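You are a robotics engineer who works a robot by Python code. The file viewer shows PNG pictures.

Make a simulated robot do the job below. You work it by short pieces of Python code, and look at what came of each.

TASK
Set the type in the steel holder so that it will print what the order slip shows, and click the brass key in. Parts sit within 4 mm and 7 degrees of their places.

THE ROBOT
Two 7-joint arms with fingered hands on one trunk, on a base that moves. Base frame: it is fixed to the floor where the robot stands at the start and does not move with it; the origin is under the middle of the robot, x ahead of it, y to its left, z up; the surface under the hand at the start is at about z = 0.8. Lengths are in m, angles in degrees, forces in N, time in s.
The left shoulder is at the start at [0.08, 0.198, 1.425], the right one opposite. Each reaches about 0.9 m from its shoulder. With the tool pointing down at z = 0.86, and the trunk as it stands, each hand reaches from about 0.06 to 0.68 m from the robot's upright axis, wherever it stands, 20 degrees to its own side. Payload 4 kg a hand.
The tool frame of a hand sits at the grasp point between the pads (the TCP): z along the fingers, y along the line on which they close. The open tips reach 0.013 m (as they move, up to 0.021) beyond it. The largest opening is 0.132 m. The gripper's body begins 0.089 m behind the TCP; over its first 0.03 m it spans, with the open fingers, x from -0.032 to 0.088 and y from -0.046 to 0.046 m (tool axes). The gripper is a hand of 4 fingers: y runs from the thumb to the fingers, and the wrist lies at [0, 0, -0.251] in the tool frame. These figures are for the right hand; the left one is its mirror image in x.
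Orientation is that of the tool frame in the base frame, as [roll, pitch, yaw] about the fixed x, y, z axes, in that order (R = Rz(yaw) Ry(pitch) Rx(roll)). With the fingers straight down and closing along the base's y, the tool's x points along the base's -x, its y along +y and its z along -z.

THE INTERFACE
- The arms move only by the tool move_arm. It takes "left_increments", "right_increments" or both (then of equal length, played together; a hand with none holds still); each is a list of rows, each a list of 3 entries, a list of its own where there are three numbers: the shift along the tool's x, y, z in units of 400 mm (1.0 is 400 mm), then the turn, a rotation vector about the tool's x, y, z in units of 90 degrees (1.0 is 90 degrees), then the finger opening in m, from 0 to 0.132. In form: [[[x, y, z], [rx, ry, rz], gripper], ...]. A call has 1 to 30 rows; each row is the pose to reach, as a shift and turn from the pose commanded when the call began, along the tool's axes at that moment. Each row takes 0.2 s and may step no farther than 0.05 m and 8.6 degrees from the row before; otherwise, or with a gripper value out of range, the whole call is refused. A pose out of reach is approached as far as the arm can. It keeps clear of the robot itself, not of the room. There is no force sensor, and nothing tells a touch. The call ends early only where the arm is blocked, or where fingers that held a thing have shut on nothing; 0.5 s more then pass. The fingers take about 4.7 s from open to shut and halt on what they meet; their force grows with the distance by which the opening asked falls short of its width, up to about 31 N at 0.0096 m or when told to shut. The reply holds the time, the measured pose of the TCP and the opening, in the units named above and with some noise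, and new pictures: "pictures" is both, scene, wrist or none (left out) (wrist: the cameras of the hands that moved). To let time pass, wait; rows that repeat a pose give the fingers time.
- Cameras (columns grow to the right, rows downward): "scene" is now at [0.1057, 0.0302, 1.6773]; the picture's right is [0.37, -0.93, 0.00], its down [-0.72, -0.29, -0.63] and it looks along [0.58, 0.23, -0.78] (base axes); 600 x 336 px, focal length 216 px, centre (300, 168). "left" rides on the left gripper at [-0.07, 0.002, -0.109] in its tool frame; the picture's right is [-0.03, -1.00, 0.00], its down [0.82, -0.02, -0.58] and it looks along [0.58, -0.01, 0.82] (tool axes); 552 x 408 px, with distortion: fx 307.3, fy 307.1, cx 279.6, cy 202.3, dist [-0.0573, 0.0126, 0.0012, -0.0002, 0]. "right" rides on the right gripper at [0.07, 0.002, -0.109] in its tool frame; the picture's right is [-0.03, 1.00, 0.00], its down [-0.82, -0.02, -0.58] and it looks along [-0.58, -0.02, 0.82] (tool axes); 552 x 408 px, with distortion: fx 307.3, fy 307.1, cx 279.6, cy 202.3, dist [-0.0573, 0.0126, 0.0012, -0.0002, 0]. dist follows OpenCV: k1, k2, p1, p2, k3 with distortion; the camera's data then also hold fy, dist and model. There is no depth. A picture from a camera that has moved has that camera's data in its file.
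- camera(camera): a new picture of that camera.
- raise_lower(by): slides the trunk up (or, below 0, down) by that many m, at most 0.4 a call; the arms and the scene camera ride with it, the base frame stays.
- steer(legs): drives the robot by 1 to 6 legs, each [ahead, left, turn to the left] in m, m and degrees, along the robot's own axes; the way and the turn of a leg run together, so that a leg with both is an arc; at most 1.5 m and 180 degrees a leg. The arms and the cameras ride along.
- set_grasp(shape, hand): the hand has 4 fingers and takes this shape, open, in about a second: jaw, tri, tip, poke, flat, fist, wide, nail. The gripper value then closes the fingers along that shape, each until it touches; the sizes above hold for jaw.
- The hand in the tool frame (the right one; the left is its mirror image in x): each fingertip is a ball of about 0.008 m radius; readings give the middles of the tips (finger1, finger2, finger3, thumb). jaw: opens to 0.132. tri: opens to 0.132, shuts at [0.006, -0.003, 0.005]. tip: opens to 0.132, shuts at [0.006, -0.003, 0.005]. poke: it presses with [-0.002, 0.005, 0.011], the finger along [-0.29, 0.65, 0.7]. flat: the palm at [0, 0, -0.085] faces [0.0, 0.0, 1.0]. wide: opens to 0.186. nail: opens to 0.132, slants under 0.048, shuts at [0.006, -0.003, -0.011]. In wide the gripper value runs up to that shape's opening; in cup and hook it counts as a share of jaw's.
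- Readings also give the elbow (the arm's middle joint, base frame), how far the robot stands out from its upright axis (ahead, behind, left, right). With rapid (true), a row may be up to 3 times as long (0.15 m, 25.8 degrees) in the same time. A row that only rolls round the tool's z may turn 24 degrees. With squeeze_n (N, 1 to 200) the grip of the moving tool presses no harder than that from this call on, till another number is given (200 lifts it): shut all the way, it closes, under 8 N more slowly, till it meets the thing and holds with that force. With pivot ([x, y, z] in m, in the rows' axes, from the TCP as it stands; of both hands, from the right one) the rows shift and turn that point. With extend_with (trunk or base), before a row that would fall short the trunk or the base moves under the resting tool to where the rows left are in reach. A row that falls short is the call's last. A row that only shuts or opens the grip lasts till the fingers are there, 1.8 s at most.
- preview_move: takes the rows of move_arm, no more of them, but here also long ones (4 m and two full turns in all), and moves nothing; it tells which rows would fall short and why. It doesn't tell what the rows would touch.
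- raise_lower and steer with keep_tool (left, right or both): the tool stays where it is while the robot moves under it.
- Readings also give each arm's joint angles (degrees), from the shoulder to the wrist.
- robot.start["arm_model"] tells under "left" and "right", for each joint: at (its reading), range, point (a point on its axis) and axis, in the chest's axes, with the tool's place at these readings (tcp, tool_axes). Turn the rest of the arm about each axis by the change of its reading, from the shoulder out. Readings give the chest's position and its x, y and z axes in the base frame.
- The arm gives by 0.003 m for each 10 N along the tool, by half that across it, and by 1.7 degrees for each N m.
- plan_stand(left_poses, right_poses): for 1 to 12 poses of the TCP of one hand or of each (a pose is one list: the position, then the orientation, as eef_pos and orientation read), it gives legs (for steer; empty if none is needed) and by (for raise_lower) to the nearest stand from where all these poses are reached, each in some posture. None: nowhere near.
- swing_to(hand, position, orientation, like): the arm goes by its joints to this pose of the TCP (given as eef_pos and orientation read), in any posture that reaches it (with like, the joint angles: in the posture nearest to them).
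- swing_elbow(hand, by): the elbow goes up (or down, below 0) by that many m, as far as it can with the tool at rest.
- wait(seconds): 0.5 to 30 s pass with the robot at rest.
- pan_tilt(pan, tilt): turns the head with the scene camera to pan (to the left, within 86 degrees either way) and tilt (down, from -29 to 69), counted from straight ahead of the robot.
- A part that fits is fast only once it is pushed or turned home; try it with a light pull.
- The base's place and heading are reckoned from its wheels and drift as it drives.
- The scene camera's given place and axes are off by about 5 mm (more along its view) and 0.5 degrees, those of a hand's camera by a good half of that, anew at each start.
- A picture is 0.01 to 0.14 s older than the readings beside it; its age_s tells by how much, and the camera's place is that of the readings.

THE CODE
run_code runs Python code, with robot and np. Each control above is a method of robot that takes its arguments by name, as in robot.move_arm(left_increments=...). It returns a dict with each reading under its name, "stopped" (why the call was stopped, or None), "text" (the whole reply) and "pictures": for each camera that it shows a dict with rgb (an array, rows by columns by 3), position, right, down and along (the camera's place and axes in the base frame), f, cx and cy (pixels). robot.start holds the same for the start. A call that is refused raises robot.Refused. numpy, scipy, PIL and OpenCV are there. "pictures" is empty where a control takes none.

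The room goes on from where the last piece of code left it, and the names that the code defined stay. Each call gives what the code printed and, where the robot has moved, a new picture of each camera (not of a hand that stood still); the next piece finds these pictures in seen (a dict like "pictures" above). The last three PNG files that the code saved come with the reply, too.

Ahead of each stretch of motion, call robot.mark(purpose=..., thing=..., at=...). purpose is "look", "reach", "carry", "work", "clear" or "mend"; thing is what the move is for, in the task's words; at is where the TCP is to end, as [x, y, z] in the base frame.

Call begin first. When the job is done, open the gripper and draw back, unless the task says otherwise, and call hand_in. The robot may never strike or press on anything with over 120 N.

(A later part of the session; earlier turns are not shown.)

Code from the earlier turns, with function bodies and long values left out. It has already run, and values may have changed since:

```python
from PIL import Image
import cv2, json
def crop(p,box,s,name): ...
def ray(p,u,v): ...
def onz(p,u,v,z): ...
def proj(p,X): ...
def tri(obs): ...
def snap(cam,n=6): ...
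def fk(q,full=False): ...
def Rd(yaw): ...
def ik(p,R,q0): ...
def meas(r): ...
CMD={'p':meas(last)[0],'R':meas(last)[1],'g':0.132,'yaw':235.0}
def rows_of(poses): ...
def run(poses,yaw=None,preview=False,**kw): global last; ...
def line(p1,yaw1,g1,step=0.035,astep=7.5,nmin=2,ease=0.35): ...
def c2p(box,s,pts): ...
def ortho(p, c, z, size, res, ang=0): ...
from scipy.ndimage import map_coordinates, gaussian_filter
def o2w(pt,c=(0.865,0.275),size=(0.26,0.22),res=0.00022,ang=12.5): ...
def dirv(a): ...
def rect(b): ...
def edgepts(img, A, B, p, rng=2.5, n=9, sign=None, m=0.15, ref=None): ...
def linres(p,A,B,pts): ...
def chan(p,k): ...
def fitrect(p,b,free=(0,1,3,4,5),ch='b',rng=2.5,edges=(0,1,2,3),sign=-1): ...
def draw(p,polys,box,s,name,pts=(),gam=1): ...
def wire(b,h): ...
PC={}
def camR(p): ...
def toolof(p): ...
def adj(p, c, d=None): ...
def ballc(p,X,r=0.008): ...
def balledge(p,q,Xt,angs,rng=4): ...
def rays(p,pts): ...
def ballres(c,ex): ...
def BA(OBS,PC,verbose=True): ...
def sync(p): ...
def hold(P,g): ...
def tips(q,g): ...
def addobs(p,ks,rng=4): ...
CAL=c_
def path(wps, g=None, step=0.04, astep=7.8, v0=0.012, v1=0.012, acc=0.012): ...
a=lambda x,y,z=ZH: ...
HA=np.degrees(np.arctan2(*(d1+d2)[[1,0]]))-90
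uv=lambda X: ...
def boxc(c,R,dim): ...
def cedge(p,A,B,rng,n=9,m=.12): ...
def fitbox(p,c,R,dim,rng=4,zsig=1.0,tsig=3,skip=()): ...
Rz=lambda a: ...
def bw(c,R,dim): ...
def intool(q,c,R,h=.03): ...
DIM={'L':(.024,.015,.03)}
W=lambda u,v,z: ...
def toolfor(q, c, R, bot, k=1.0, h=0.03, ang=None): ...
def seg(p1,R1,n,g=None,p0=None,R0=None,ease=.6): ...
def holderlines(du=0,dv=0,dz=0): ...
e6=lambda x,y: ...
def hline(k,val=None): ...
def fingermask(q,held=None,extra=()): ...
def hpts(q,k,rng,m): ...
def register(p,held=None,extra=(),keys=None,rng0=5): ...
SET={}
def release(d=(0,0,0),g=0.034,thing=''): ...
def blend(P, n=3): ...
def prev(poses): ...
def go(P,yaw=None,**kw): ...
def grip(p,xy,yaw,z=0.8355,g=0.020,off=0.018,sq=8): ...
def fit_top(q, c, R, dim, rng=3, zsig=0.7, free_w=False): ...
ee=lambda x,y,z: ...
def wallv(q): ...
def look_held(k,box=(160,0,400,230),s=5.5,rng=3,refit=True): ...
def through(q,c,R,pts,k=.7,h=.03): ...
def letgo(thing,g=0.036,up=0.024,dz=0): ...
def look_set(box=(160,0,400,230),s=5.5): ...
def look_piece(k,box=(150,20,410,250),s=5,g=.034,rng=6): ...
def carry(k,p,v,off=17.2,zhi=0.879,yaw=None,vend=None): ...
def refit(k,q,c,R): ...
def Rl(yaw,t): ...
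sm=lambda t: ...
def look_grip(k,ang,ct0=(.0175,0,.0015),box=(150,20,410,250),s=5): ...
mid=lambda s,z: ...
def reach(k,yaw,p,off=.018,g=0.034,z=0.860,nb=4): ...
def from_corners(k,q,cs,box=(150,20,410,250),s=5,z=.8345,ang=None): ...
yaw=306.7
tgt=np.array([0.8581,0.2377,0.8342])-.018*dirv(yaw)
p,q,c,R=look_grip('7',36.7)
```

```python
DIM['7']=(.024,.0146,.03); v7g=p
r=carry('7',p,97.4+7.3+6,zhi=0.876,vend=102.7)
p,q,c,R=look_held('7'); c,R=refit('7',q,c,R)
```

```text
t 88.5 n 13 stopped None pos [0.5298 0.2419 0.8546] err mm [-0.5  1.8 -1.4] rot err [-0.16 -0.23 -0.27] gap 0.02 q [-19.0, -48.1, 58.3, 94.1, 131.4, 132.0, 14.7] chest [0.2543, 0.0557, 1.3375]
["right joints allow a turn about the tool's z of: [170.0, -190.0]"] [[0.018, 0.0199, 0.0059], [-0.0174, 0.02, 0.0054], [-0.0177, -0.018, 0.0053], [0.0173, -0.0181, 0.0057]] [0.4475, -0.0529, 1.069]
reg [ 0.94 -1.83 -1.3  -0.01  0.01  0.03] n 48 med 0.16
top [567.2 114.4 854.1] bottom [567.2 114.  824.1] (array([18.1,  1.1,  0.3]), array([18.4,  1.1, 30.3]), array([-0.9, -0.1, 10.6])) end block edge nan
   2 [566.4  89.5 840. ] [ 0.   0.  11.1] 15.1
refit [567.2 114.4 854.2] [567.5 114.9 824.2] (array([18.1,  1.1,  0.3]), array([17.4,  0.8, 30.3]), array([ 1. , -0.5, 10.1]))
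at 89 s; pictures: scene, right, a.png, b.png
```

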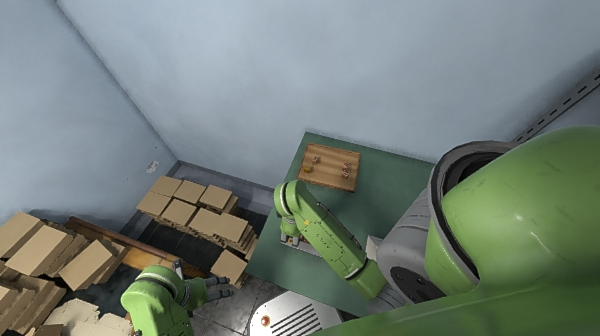

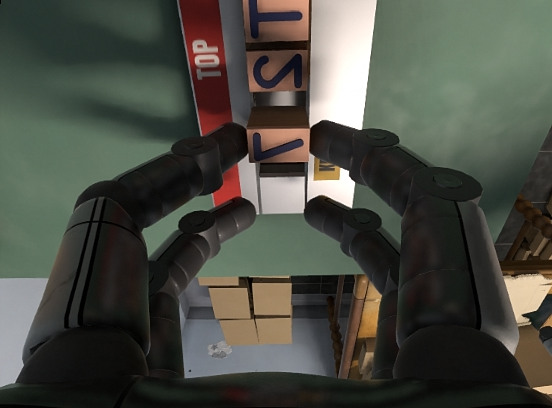

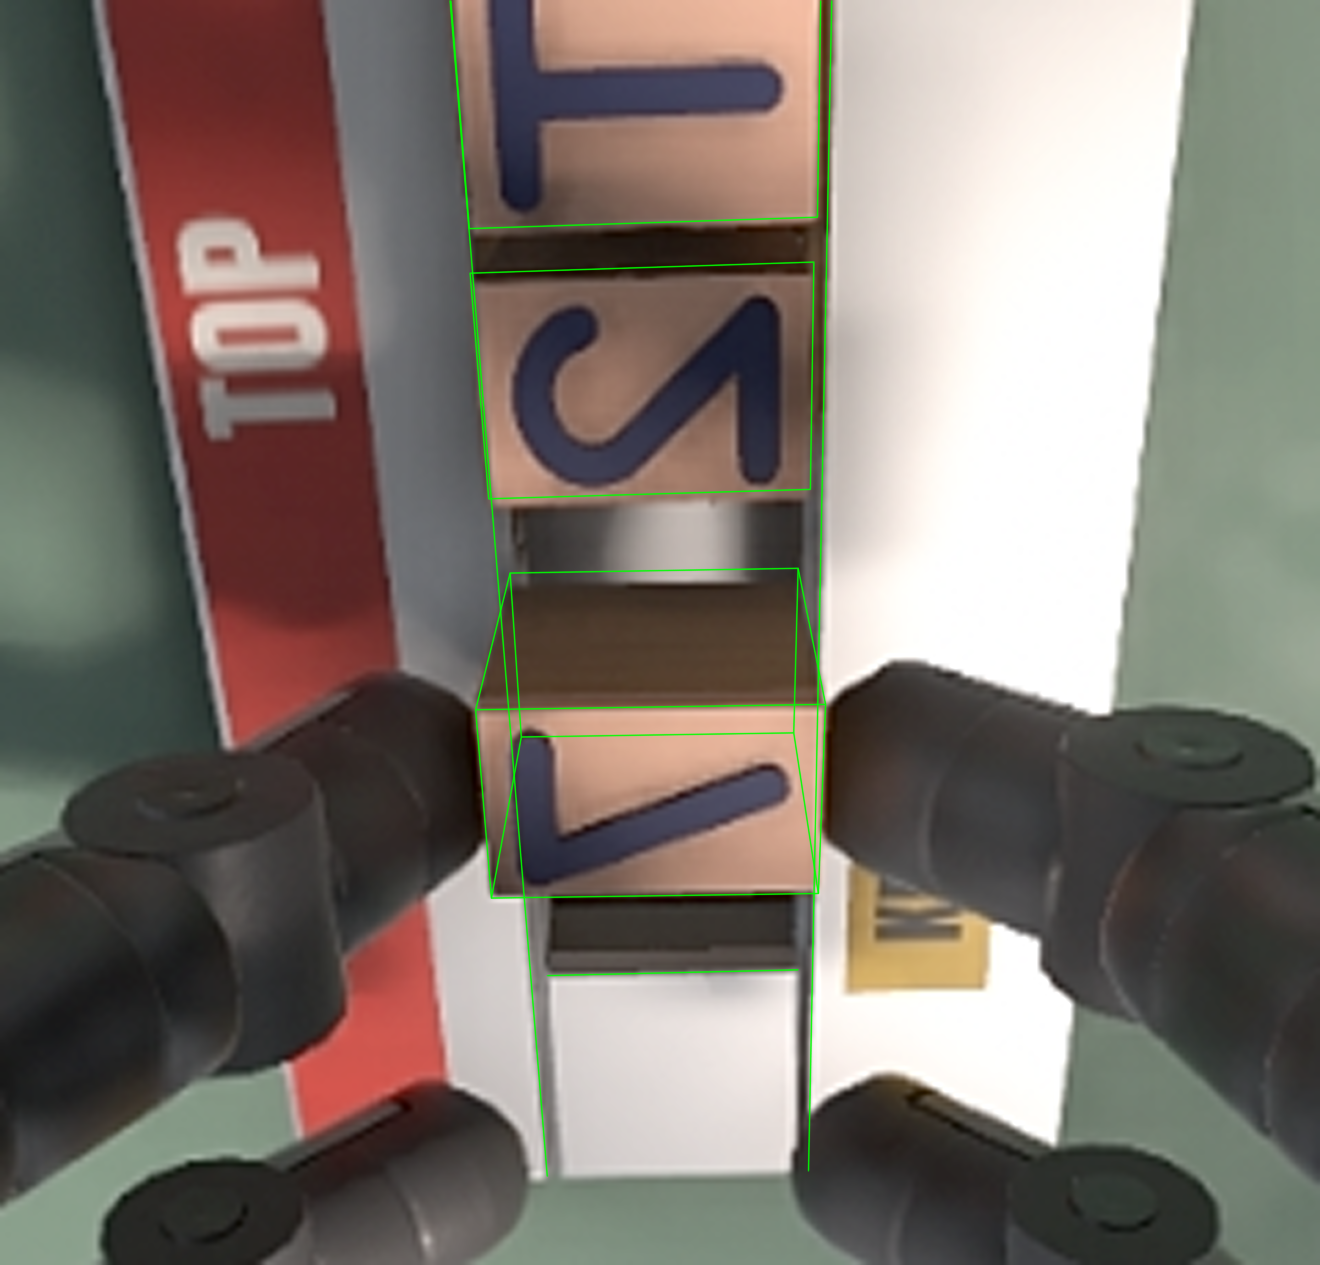

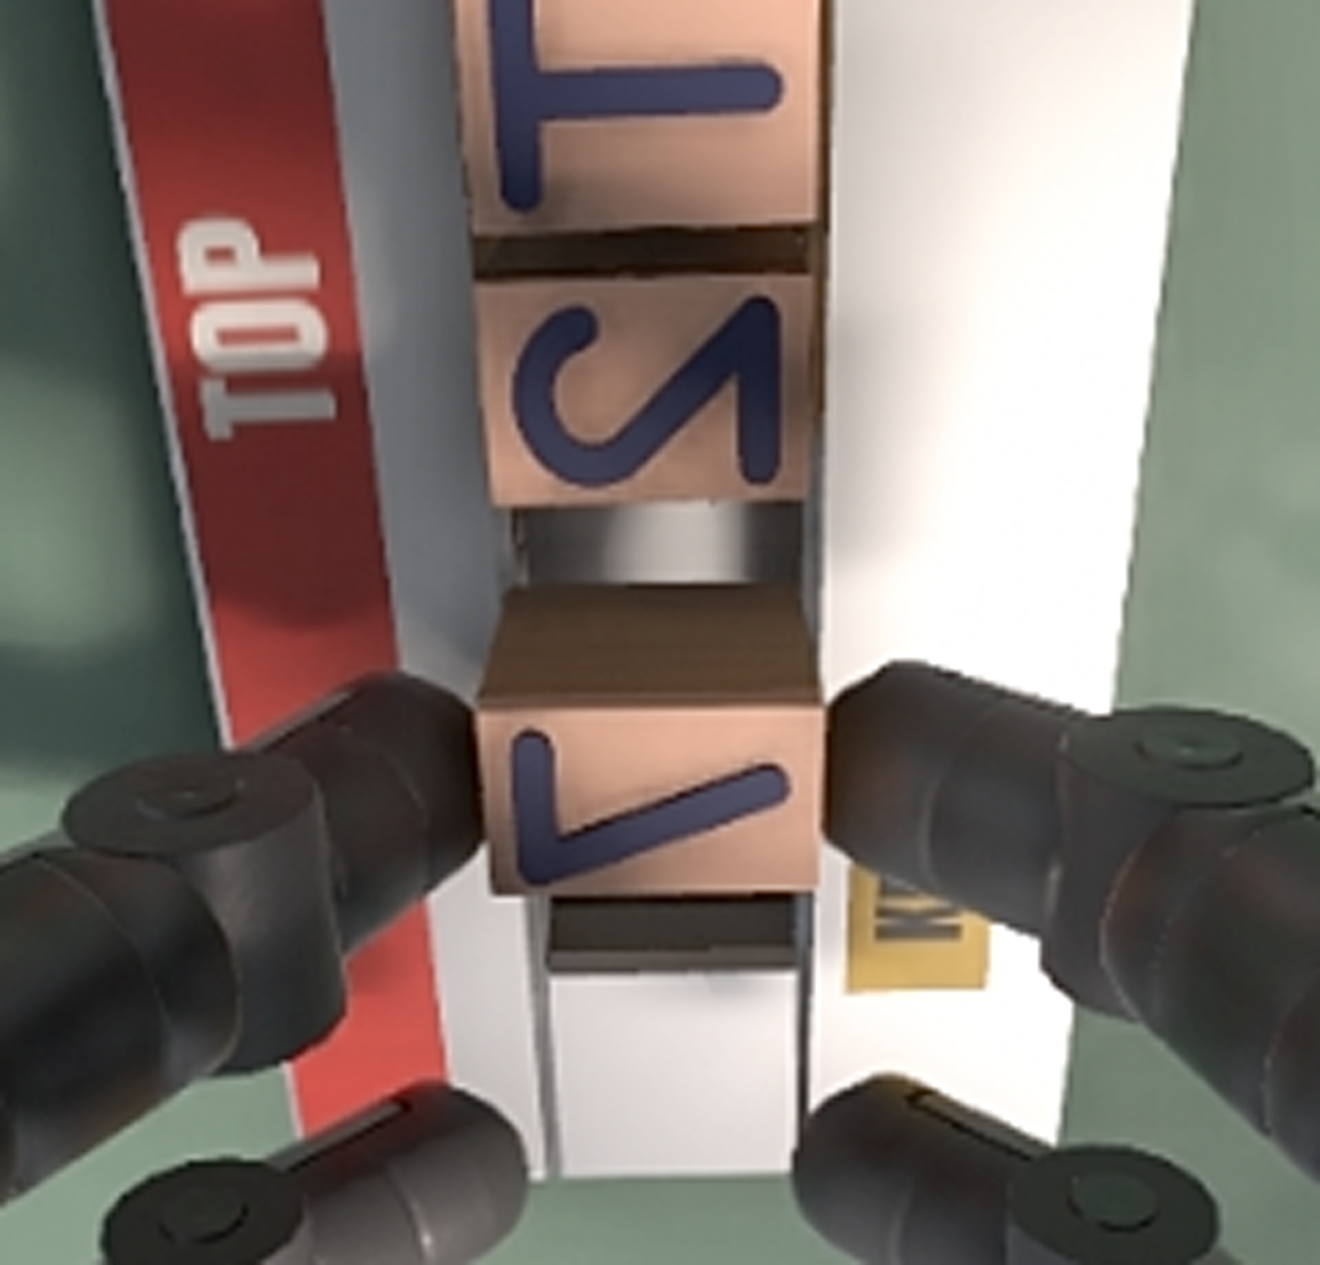

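```python
r=go(through(q,c,R,[(566.85,109.5,819.5,2),(566.85,107,809,3),(566.85,102.3,808.5,3),(566.85,102.3,806.3,1)]))
SET['2']=(W(567.1,87.6,836),Rz(HA))
p,q,c,R=look_held('7')
```

```text
t 90.6 n 9 stopped None pos [0.5318 0.2315 0.8386] err mm [-1.4  2.7  2.3] rot err [ 0.36 -0.07 -0.1 ] gap 0.02 q [-17.8, -48.4, 55.4, 94.7, 133.7, 128.5, 14.7] chest [0.2542, 0.0558, 1.3376]
["right joints allow a turn about the tool's z of: [170.0, -190.0]"] [[0.018, 0.0199, 0.0059], [-0.0174, 0.02, 0.0054], [-0.0177, -0.018, 0.0053], [0.0173, -0.0181, 0.0057]] [0.44, -0.0597, 1.0636]
reg [ 1.44 -1.75 -1.17 -0.01  0.02 -0.03] n 51 med 0.1
top [567.3 101.6 837.4] bottom [567.4 101.9 807.4] (array([18.4,  1.1,  0. ]), array([17.7,  0.9, 30. ]), array([ 0.5, -0.2, 11.3])) end block edge nan
   T [566.5  70.3 836.4] [ 0.   0.  11.3] 16.6
   2 [566.9  88.4 834.5] [ 0.   0.  11.2] 17.4
at 91 s; pictures: scene, right, a.png, b.png
```

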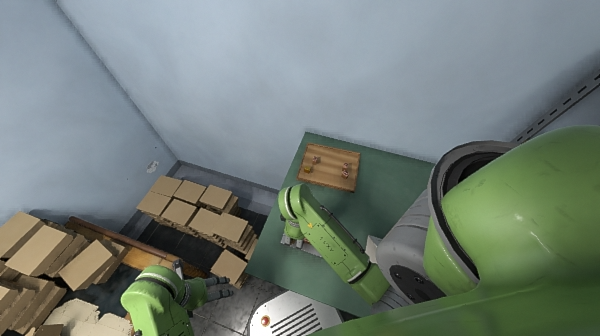

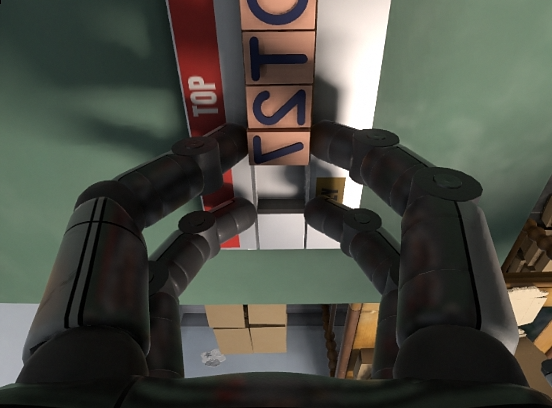

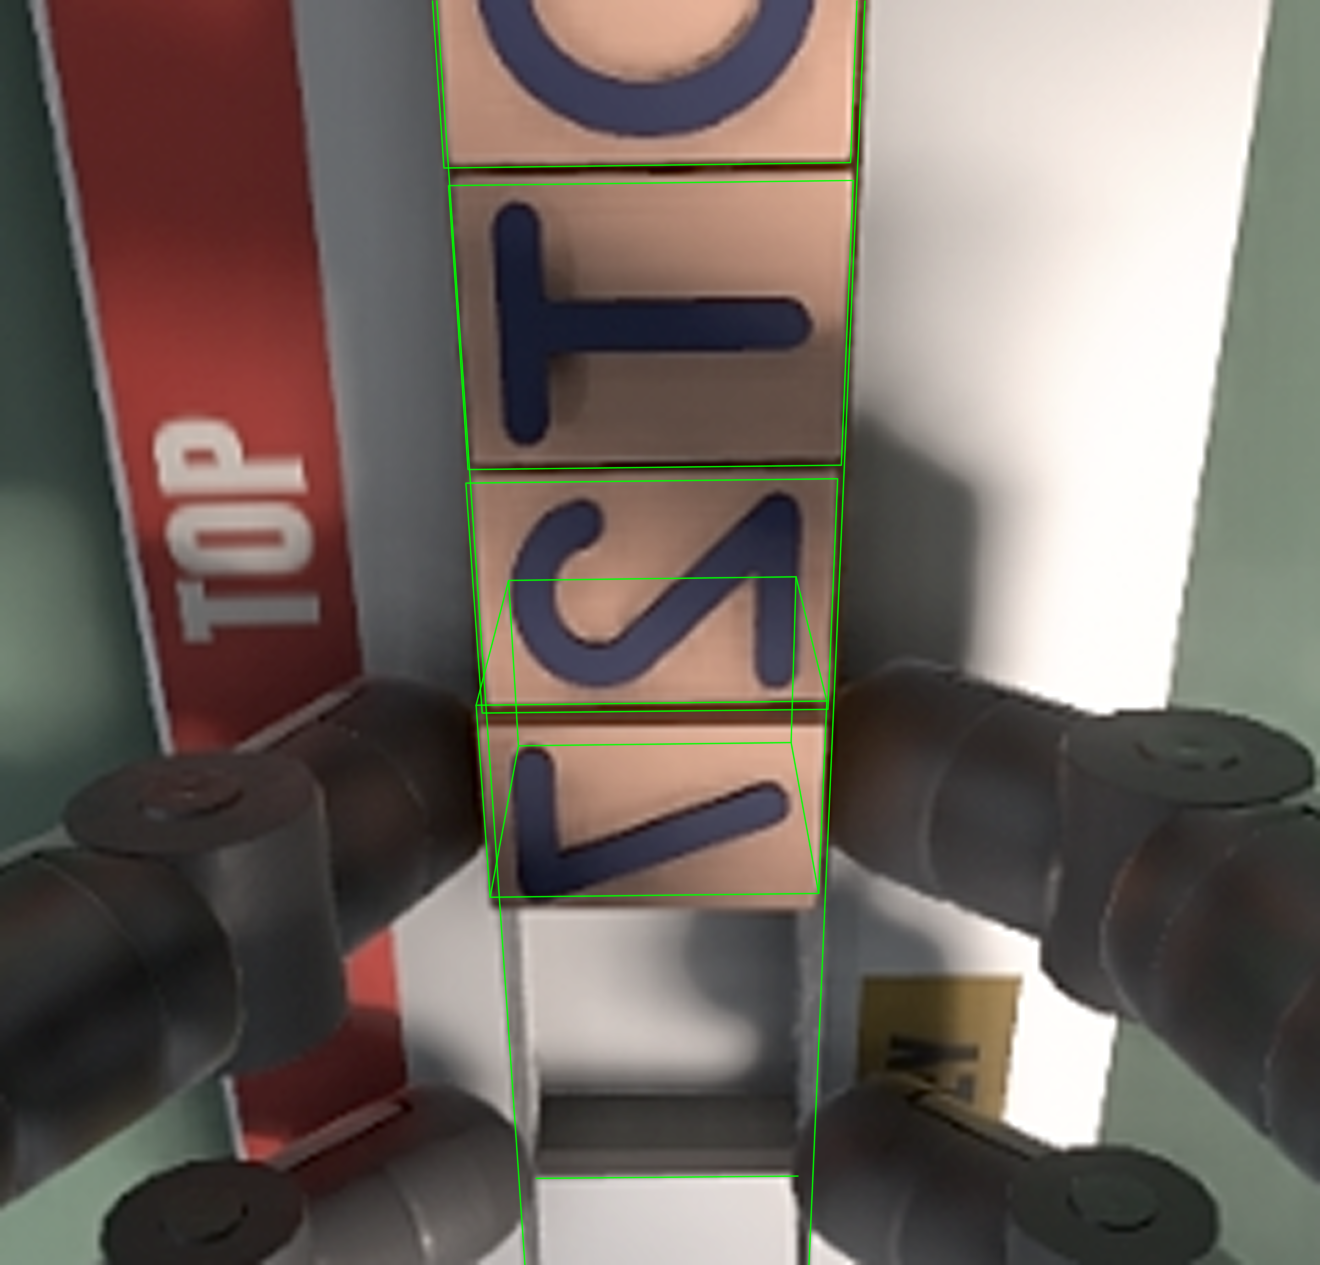

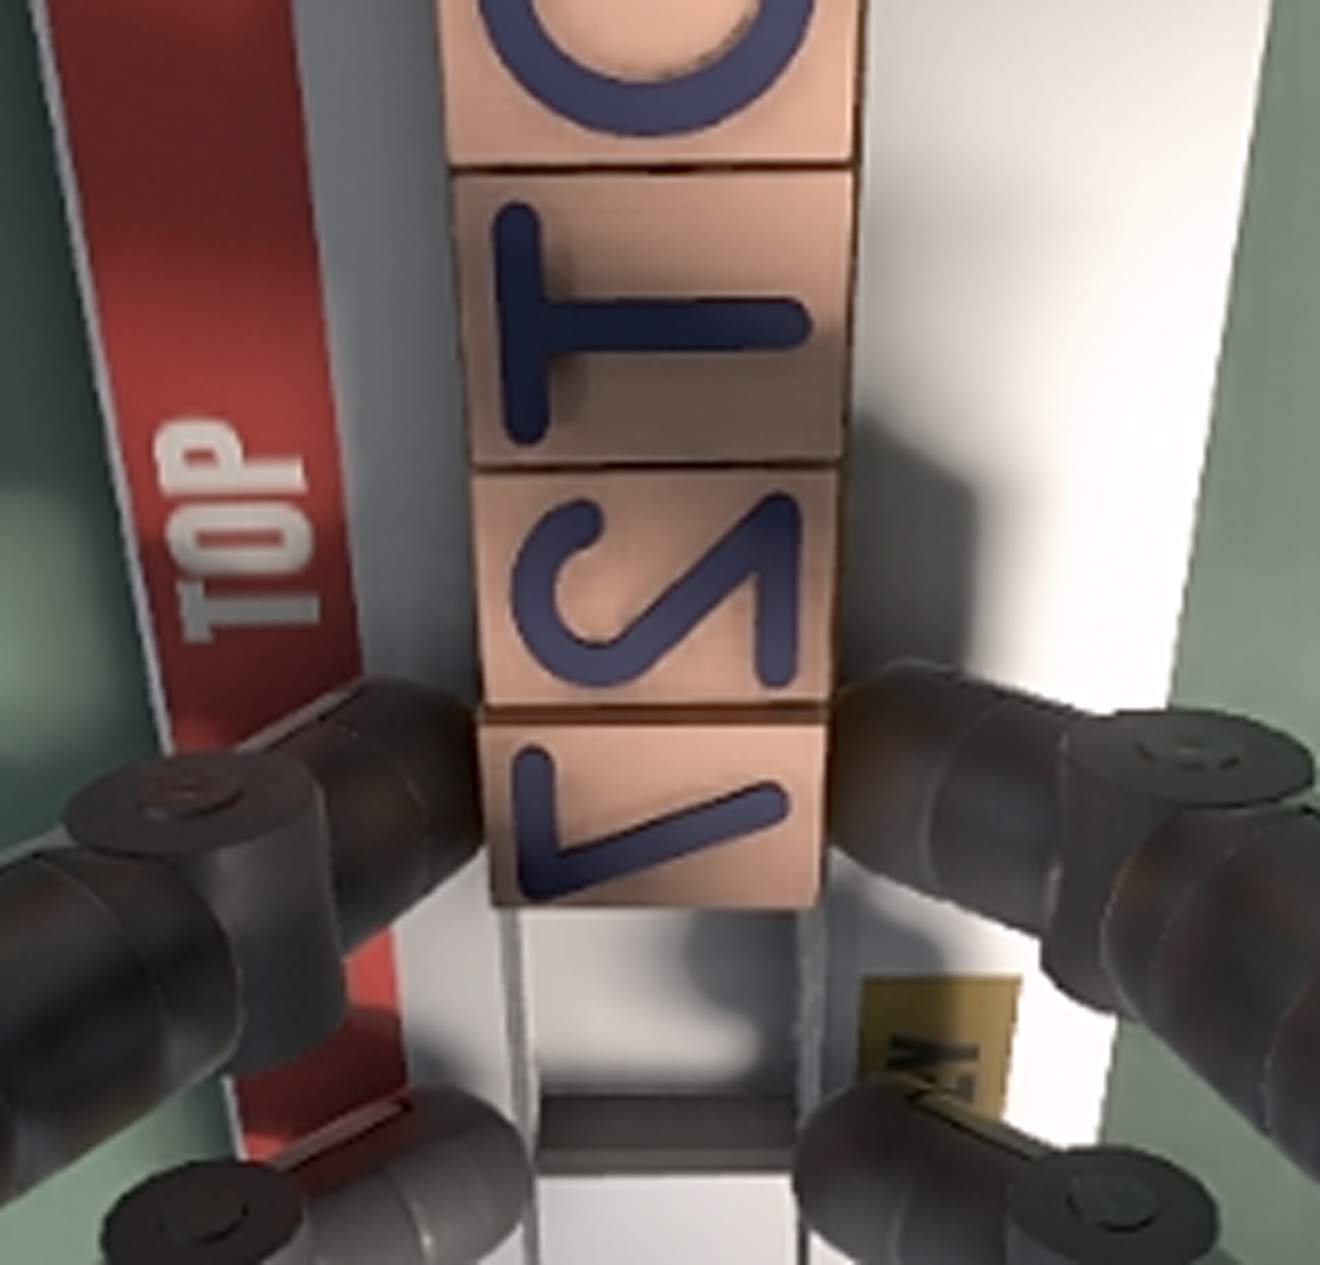

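```python
SET['T']=(W(566.7,70.3,836),Rz(HA)); SET['2']=(W(567,87,836),Rz(HA)); SET['7']=(W(567.2,102.8,836),Rz(HA))
r=letgo('type 7',g=0.034,dz=-0.0013,up=0.026)
p,q=look_set(); Image.open('a.png').save('b.png')
PC['B'][:2]=(0.8402,0.1893); PC['B'][3]=76.8
r=reach('B',346.8,p)
def look_piece(k,box=(150,20,410,250),s=5,g=.034):
    p=snap('right'); q=adj(p,CAL); f=p['f32']
    best=None; G=[cv2.Sobel(cv2.GaussianBlur(np.log(f[...,i]+15),(0,0),.8),cv2.CV_32F,*d) for i in(0,2) for d in((1,0),(0,1))]
    ts=np.linspace(.05,.95,14)[:,None]
    for dx in np.arange(-5,5.1,.4):
        for dy in np.arange(-5,5.1,.4):
            c=np.r_[PC[k][:2]+[dx/1000,dy/1000],.834]; C=proj(q,boxc(c,Rz(PC[k][3]),DIM[k])[:4]); sc=0
            for i in range(4):
                A,B=C[i],C[(i+1)%4]; X=A+ts*(B-A); n=np.array([A[1]-B[1],B[0]-A[0]]); n/=np.linalg.norm(n)
                g_=[map_coordinates(x,[X[:,1],X[:,0]],order=1) for x in G]
                sc+=np.minimum(np.hypot(g_[0]*n[0]+g_[1]*n[1],g_[2]*n[0]+g_[3]*n[1]),.8).sum()
            if best is None or sc>best[0]: best=(sc,c)
    c,R,dm=fit_top(q,best[1],Rz(PC[k][3]),DIM[k],rng=1.8,zsig=.3,free_w=True)
    print(k,c,intool(q,c,R),dm,'tcp',q['tp'])
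    draw(q,bw(c,R,dm)+tips(q,g),box,s,'a.png',gam=.75)
    return p,q,c,R
p,q,c,R=look_piece('B')
```

```text
t 93.0 n 6 stopped None pos [0.5308 0.2292 0.8623] err mm [-3.   0.4  0.5] rot err [ 0.04  0.02 -0.03] gap 0.0336 q [-17.9, -50.6, 59.8, 95.5, 130.2, 133.9, 11.3] chest [0.2543, 0.0557, 1.3375]
["right joints allow a turn about the tool's z of: [180.0, -190.0]"] [[0.0181, 0.0256, 0.005], [-0.0182, 0.0248, 0.0051], [-0.0182, -0.0252, 0.0051], [0.0178, -0.0257, 0.0054]] [0.439, -0.0559, 1.0725]
reg [ 1.72 -1.6  -1.55 -0.01  0.01 -0.03] n 67 med 0.11
[567.6 120.2 860.7]
t 96.7 n 12 stopped None pos [0.8242 0.1944 0.8591] err mm [ 1.5  1.  -0.9] rot err [ 0.27 -0.17 -0.1 ] gap 0.0339 q [27.9, -15.2, 59.1, 59.1, 133.9, 128.9, -95.9] chest [0.256, 0.055, 1.336]
["right joints allow a turn about the tool's z of: [280.0, -80.0]"] [[0.0181, 0.0256, 0.005], [-0.0182, 0.0248, 0.0051], [-0.0182, -0.0252, 0.0051], [0.0178, -0.0257, 0.0054]] [0.5514, 0.0544, 1.0773]
B [0.838  0.1892 0.8321] (array([14.7,  1.3, 27.8]), array([14.6,  1.5, 57.8]), array([ 0.,  0., 76.])) (0.024, np.float64(0.017941243087417406), 0.03) tcp [0.8238 0.1937 0.8599]
at 97 s; pictures: scene, right, b.png, a.png
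```

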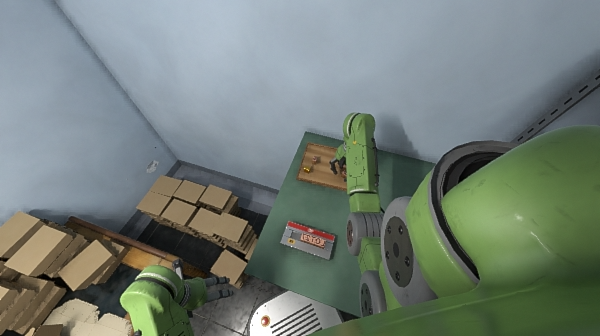

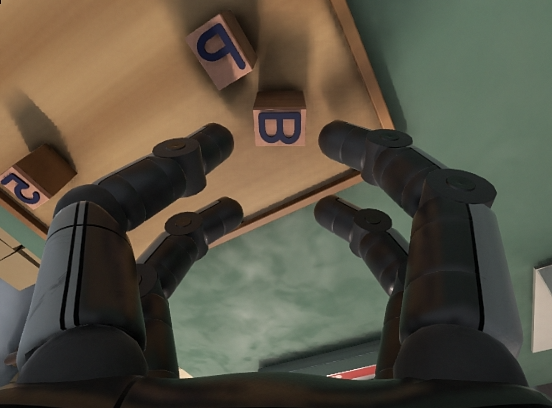

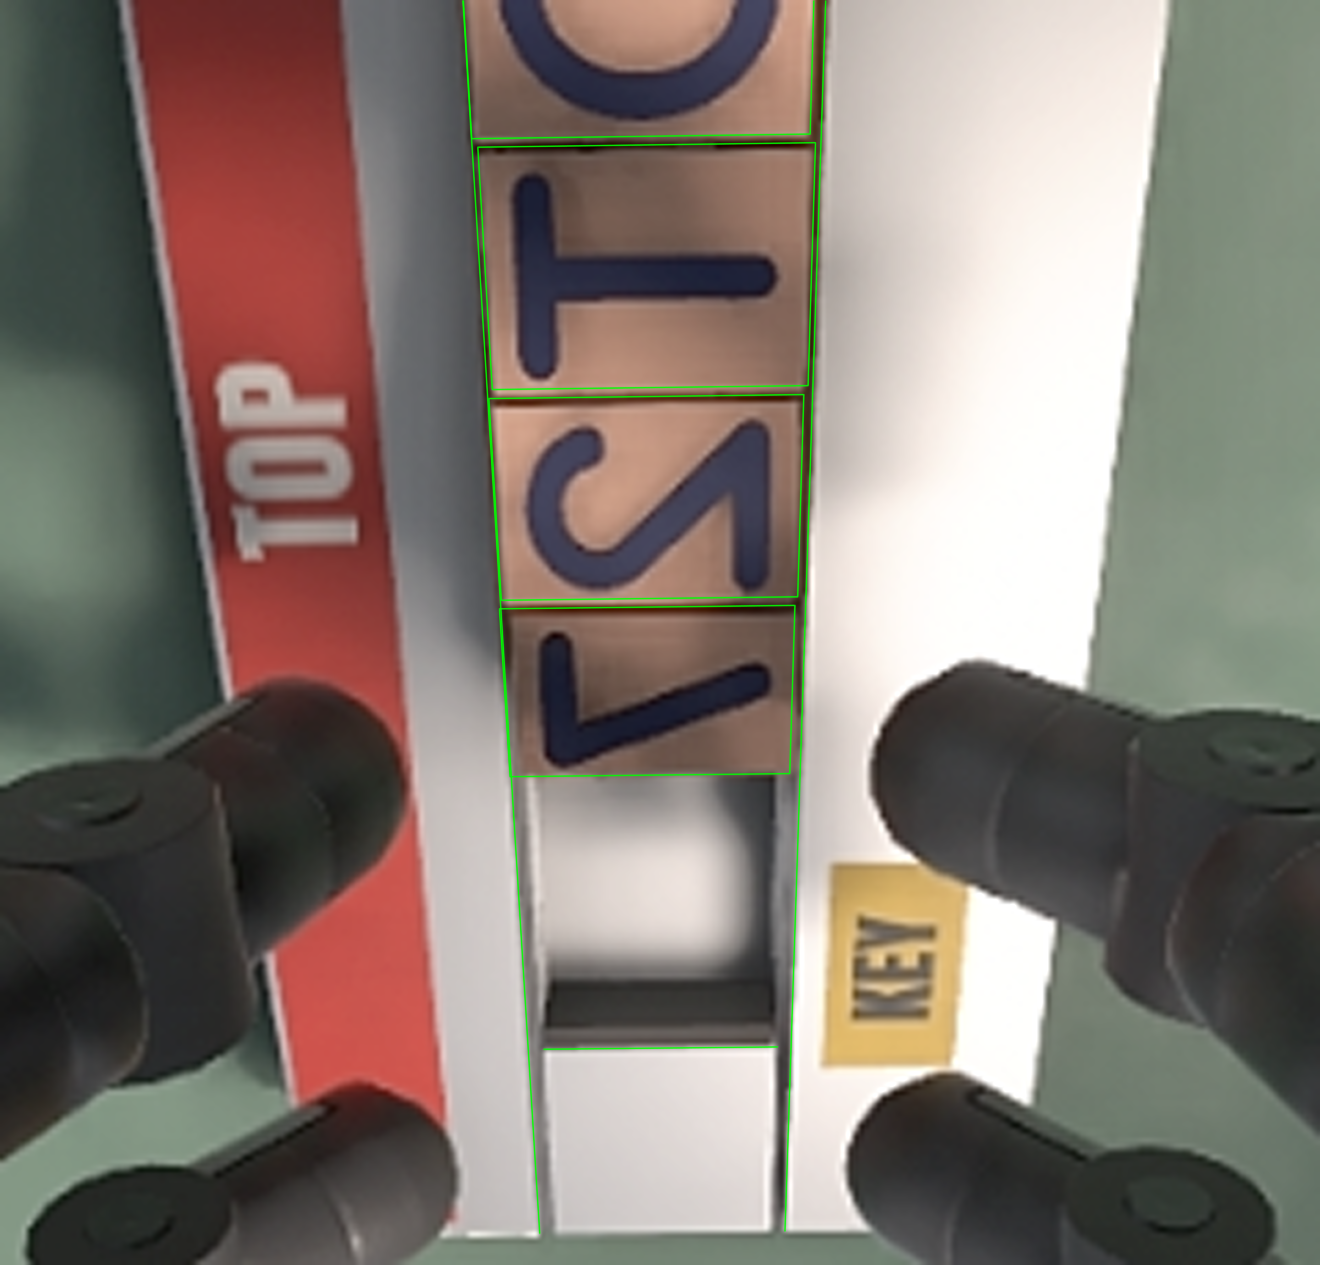

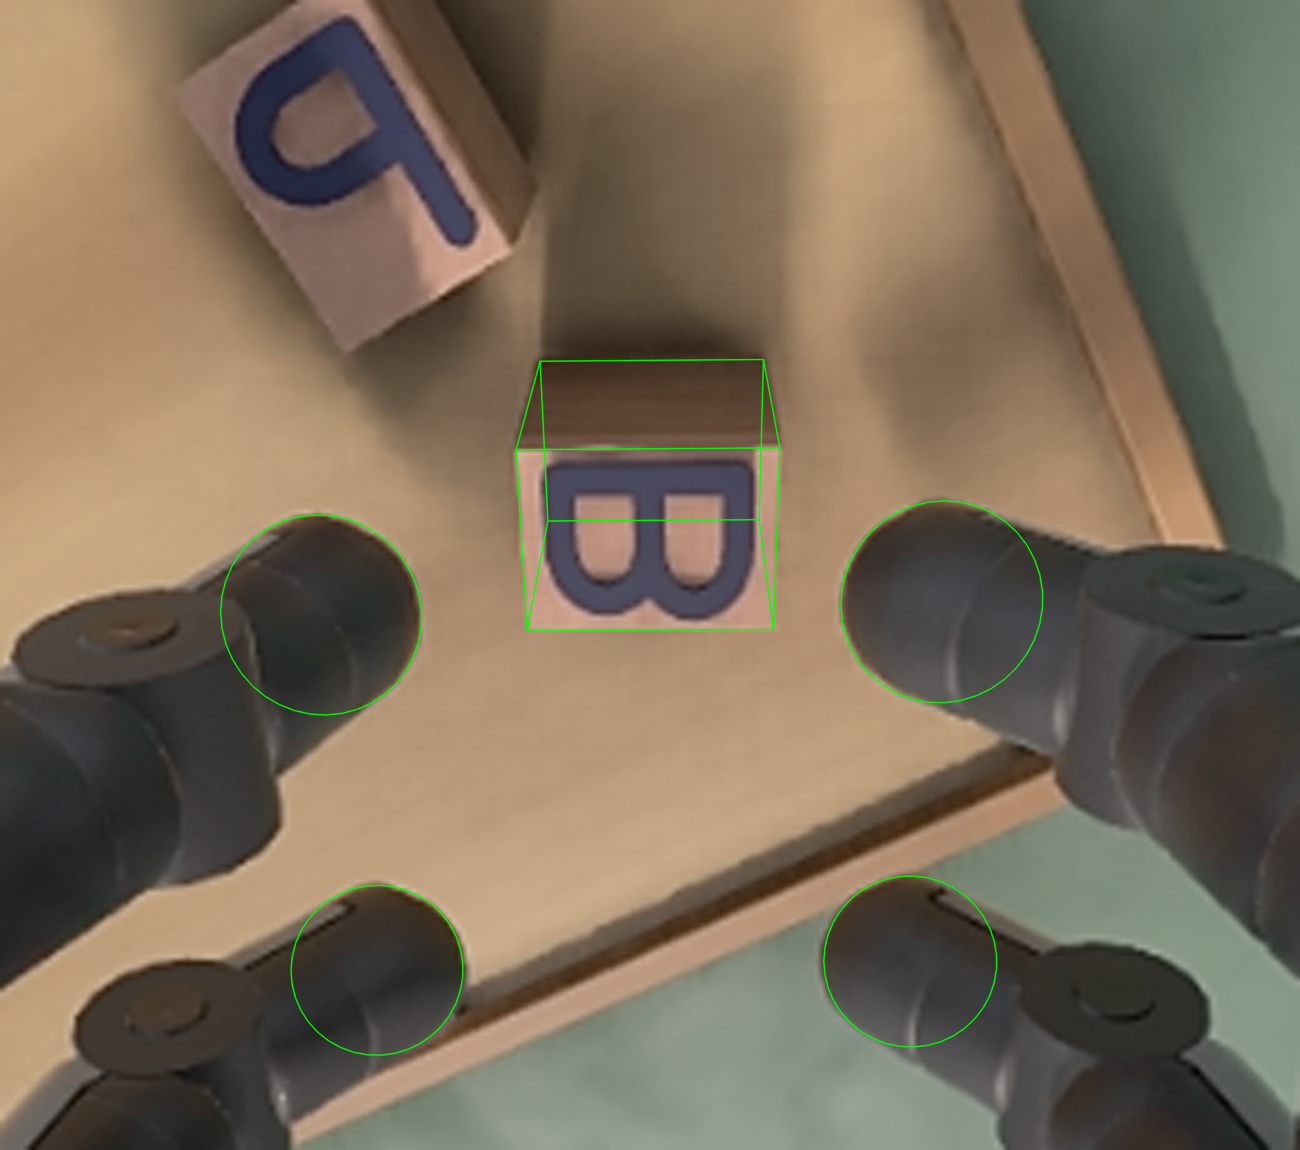

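```python
DIM['B']=(.024,.018,.03)
sync(p); yaw=346.2; tgt=np.array([0.8385,0.1891,0.834])-.018*dirv(yaw)
r=go(seg(tgt+[0,0,.016],Rd(yaw),2,ease=0)+seg(tgt,Rd(yaw),3,p0=tgt+[0,0,.016],R0=Rd(yaw),ease=0)+[(tgt,Rd(yaw),.0215)],yaw,squeeze_n=5)
p,q,c,R=look_grip('B',76.2)
```

```text
t 99.4 n 6 stopped None pos [0.8202 0.1927 0.8359] err mm [-0.8 -0.7  1.9] rot err [-0.39  0.1  -0.1 ] gap 0.0202 q [27.6, -14.1, 55.1, 59.0, 136.0, 124.6, -92.4] chest [0.2559, 0.055, 1.336]
["right joints allow a turn about the tool's z of: [270.0, -80.0]"] [[0.0182, 0.0179, 0.006], [-0.0177, 0.0116, 0.0031], [-0.0184, -0.0121, 0.0023], [0.0185, -0.0188, 0.0047]] [0.5466, 0.0536, 1.0711]
[0.8393 0.1897 0.835 ] (array([18.5, -0.3,  1. ]), array([18.1, -0.6, 31. ]), array([ 0.7, -0.2, 76. ])) [0.8213 0.1939 0.836 ]
at 99 s; pictures: scene, right, a.png
```

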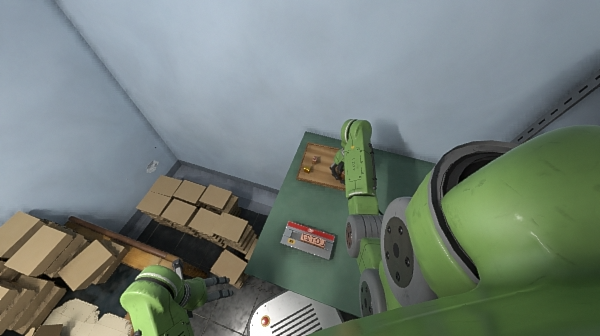

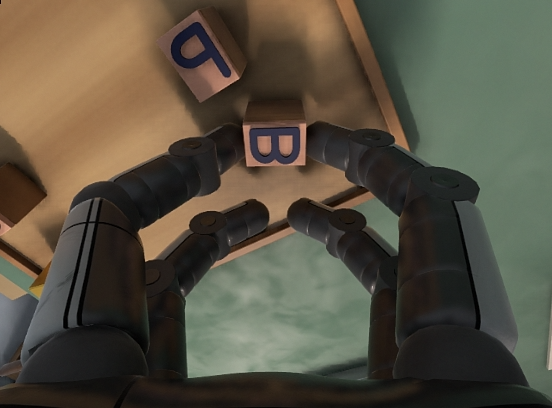

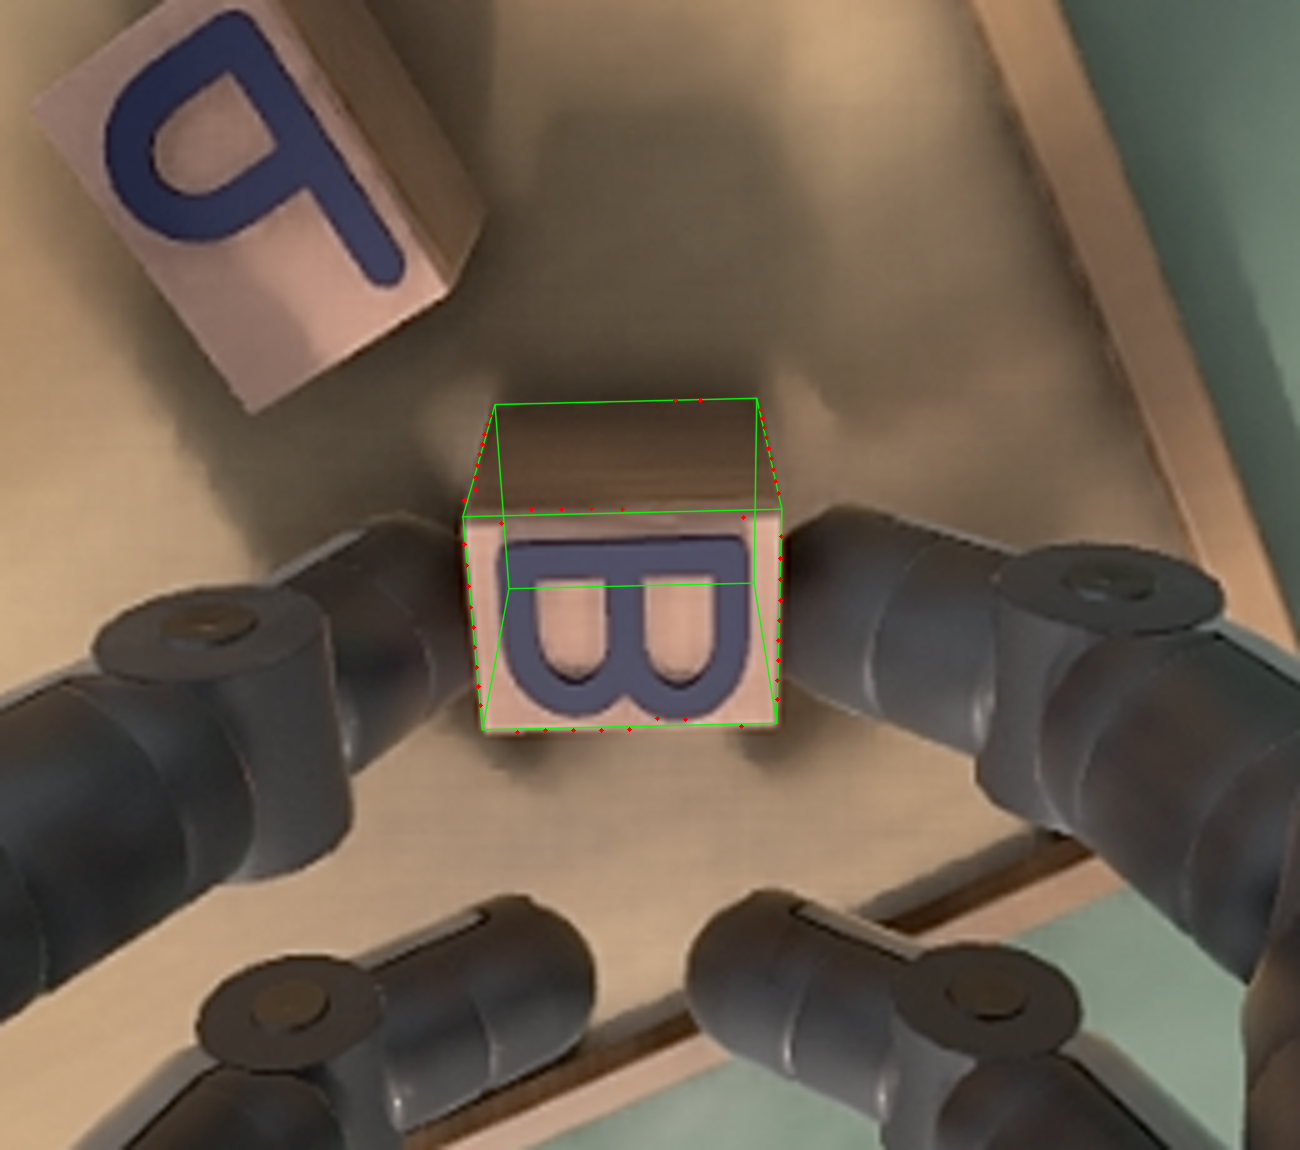

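```python
sync(p); p0=CMD['p']; y0=CMD['yaw']; yaw=HA+270
tgt=W(567,125.5+18.5+2.5,856); wp=W(606,143,864)
mid=lambda s,z:(*(p0+(wp-p0)*s)[:2],z,y0+(yaw-y0)*s)
P=path([(p0[0]-.001,p0[1],.858,y0),mid(.15,.866),mid(.6,.866),(*wp,yaw+1),(*tgt,yaw)],v0=.008,v1=.006,acc=.009)
robot.mark(purpose="carry",thing="type B",at=[float(x) for x in W(566.85,119.5+18.5,838)])
r=go(P,yaw)
p,q,c,R=look_held('B'); c,R=refit('B',q,c,R)
```

```text
t 103.2 n 14 stopped None pos [0.5251 0.2534 0.8546] err mm [-2.4 -1.  -1.4] rot err [-0.02  0.1   0.03] gap 0.0212 q [-20.3, -37.6, 44.3, 102.3, 125.9, 140.1, 10.0] chest [0.2543, 0.0546, 1.3357]
["right joints allow a turn about the tool's z of: [170.0, -200.0]"] [[0.0182, 0.0194, 0.006], [-0.018, 0.0172, 0.0047], [-0.0184, -0.0165, 0.0042], [0.0175, -0.0196, 0.0053]] [0.4526, -0.0392, 1.0383]
reg [ 0.37 -0.55 -0.71 -0.01  0.01 -0.  ] n 38 med 0.11
top [567.3 126.1 851.7] bottom [567.6 126.5 821.7] (array([18.4, -0.1,  1.4]), array([18. , -0.4, 31.4]), array([ 0.8, -0.6, 11.7])) end block edge nan
   7 [566.1 102.6 837.5] [ 0.   0.  11.2] 14.6
refit [567.3 126.2 851.6] [568.  126.5 821.6] (array([18.3, -0.1,  1.5]), array([18. , -0.8, 31.4]), array([ 0.6, -1.3, 11.2]))
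at 103 s; pictures: scene, right, a.png, b.png
```

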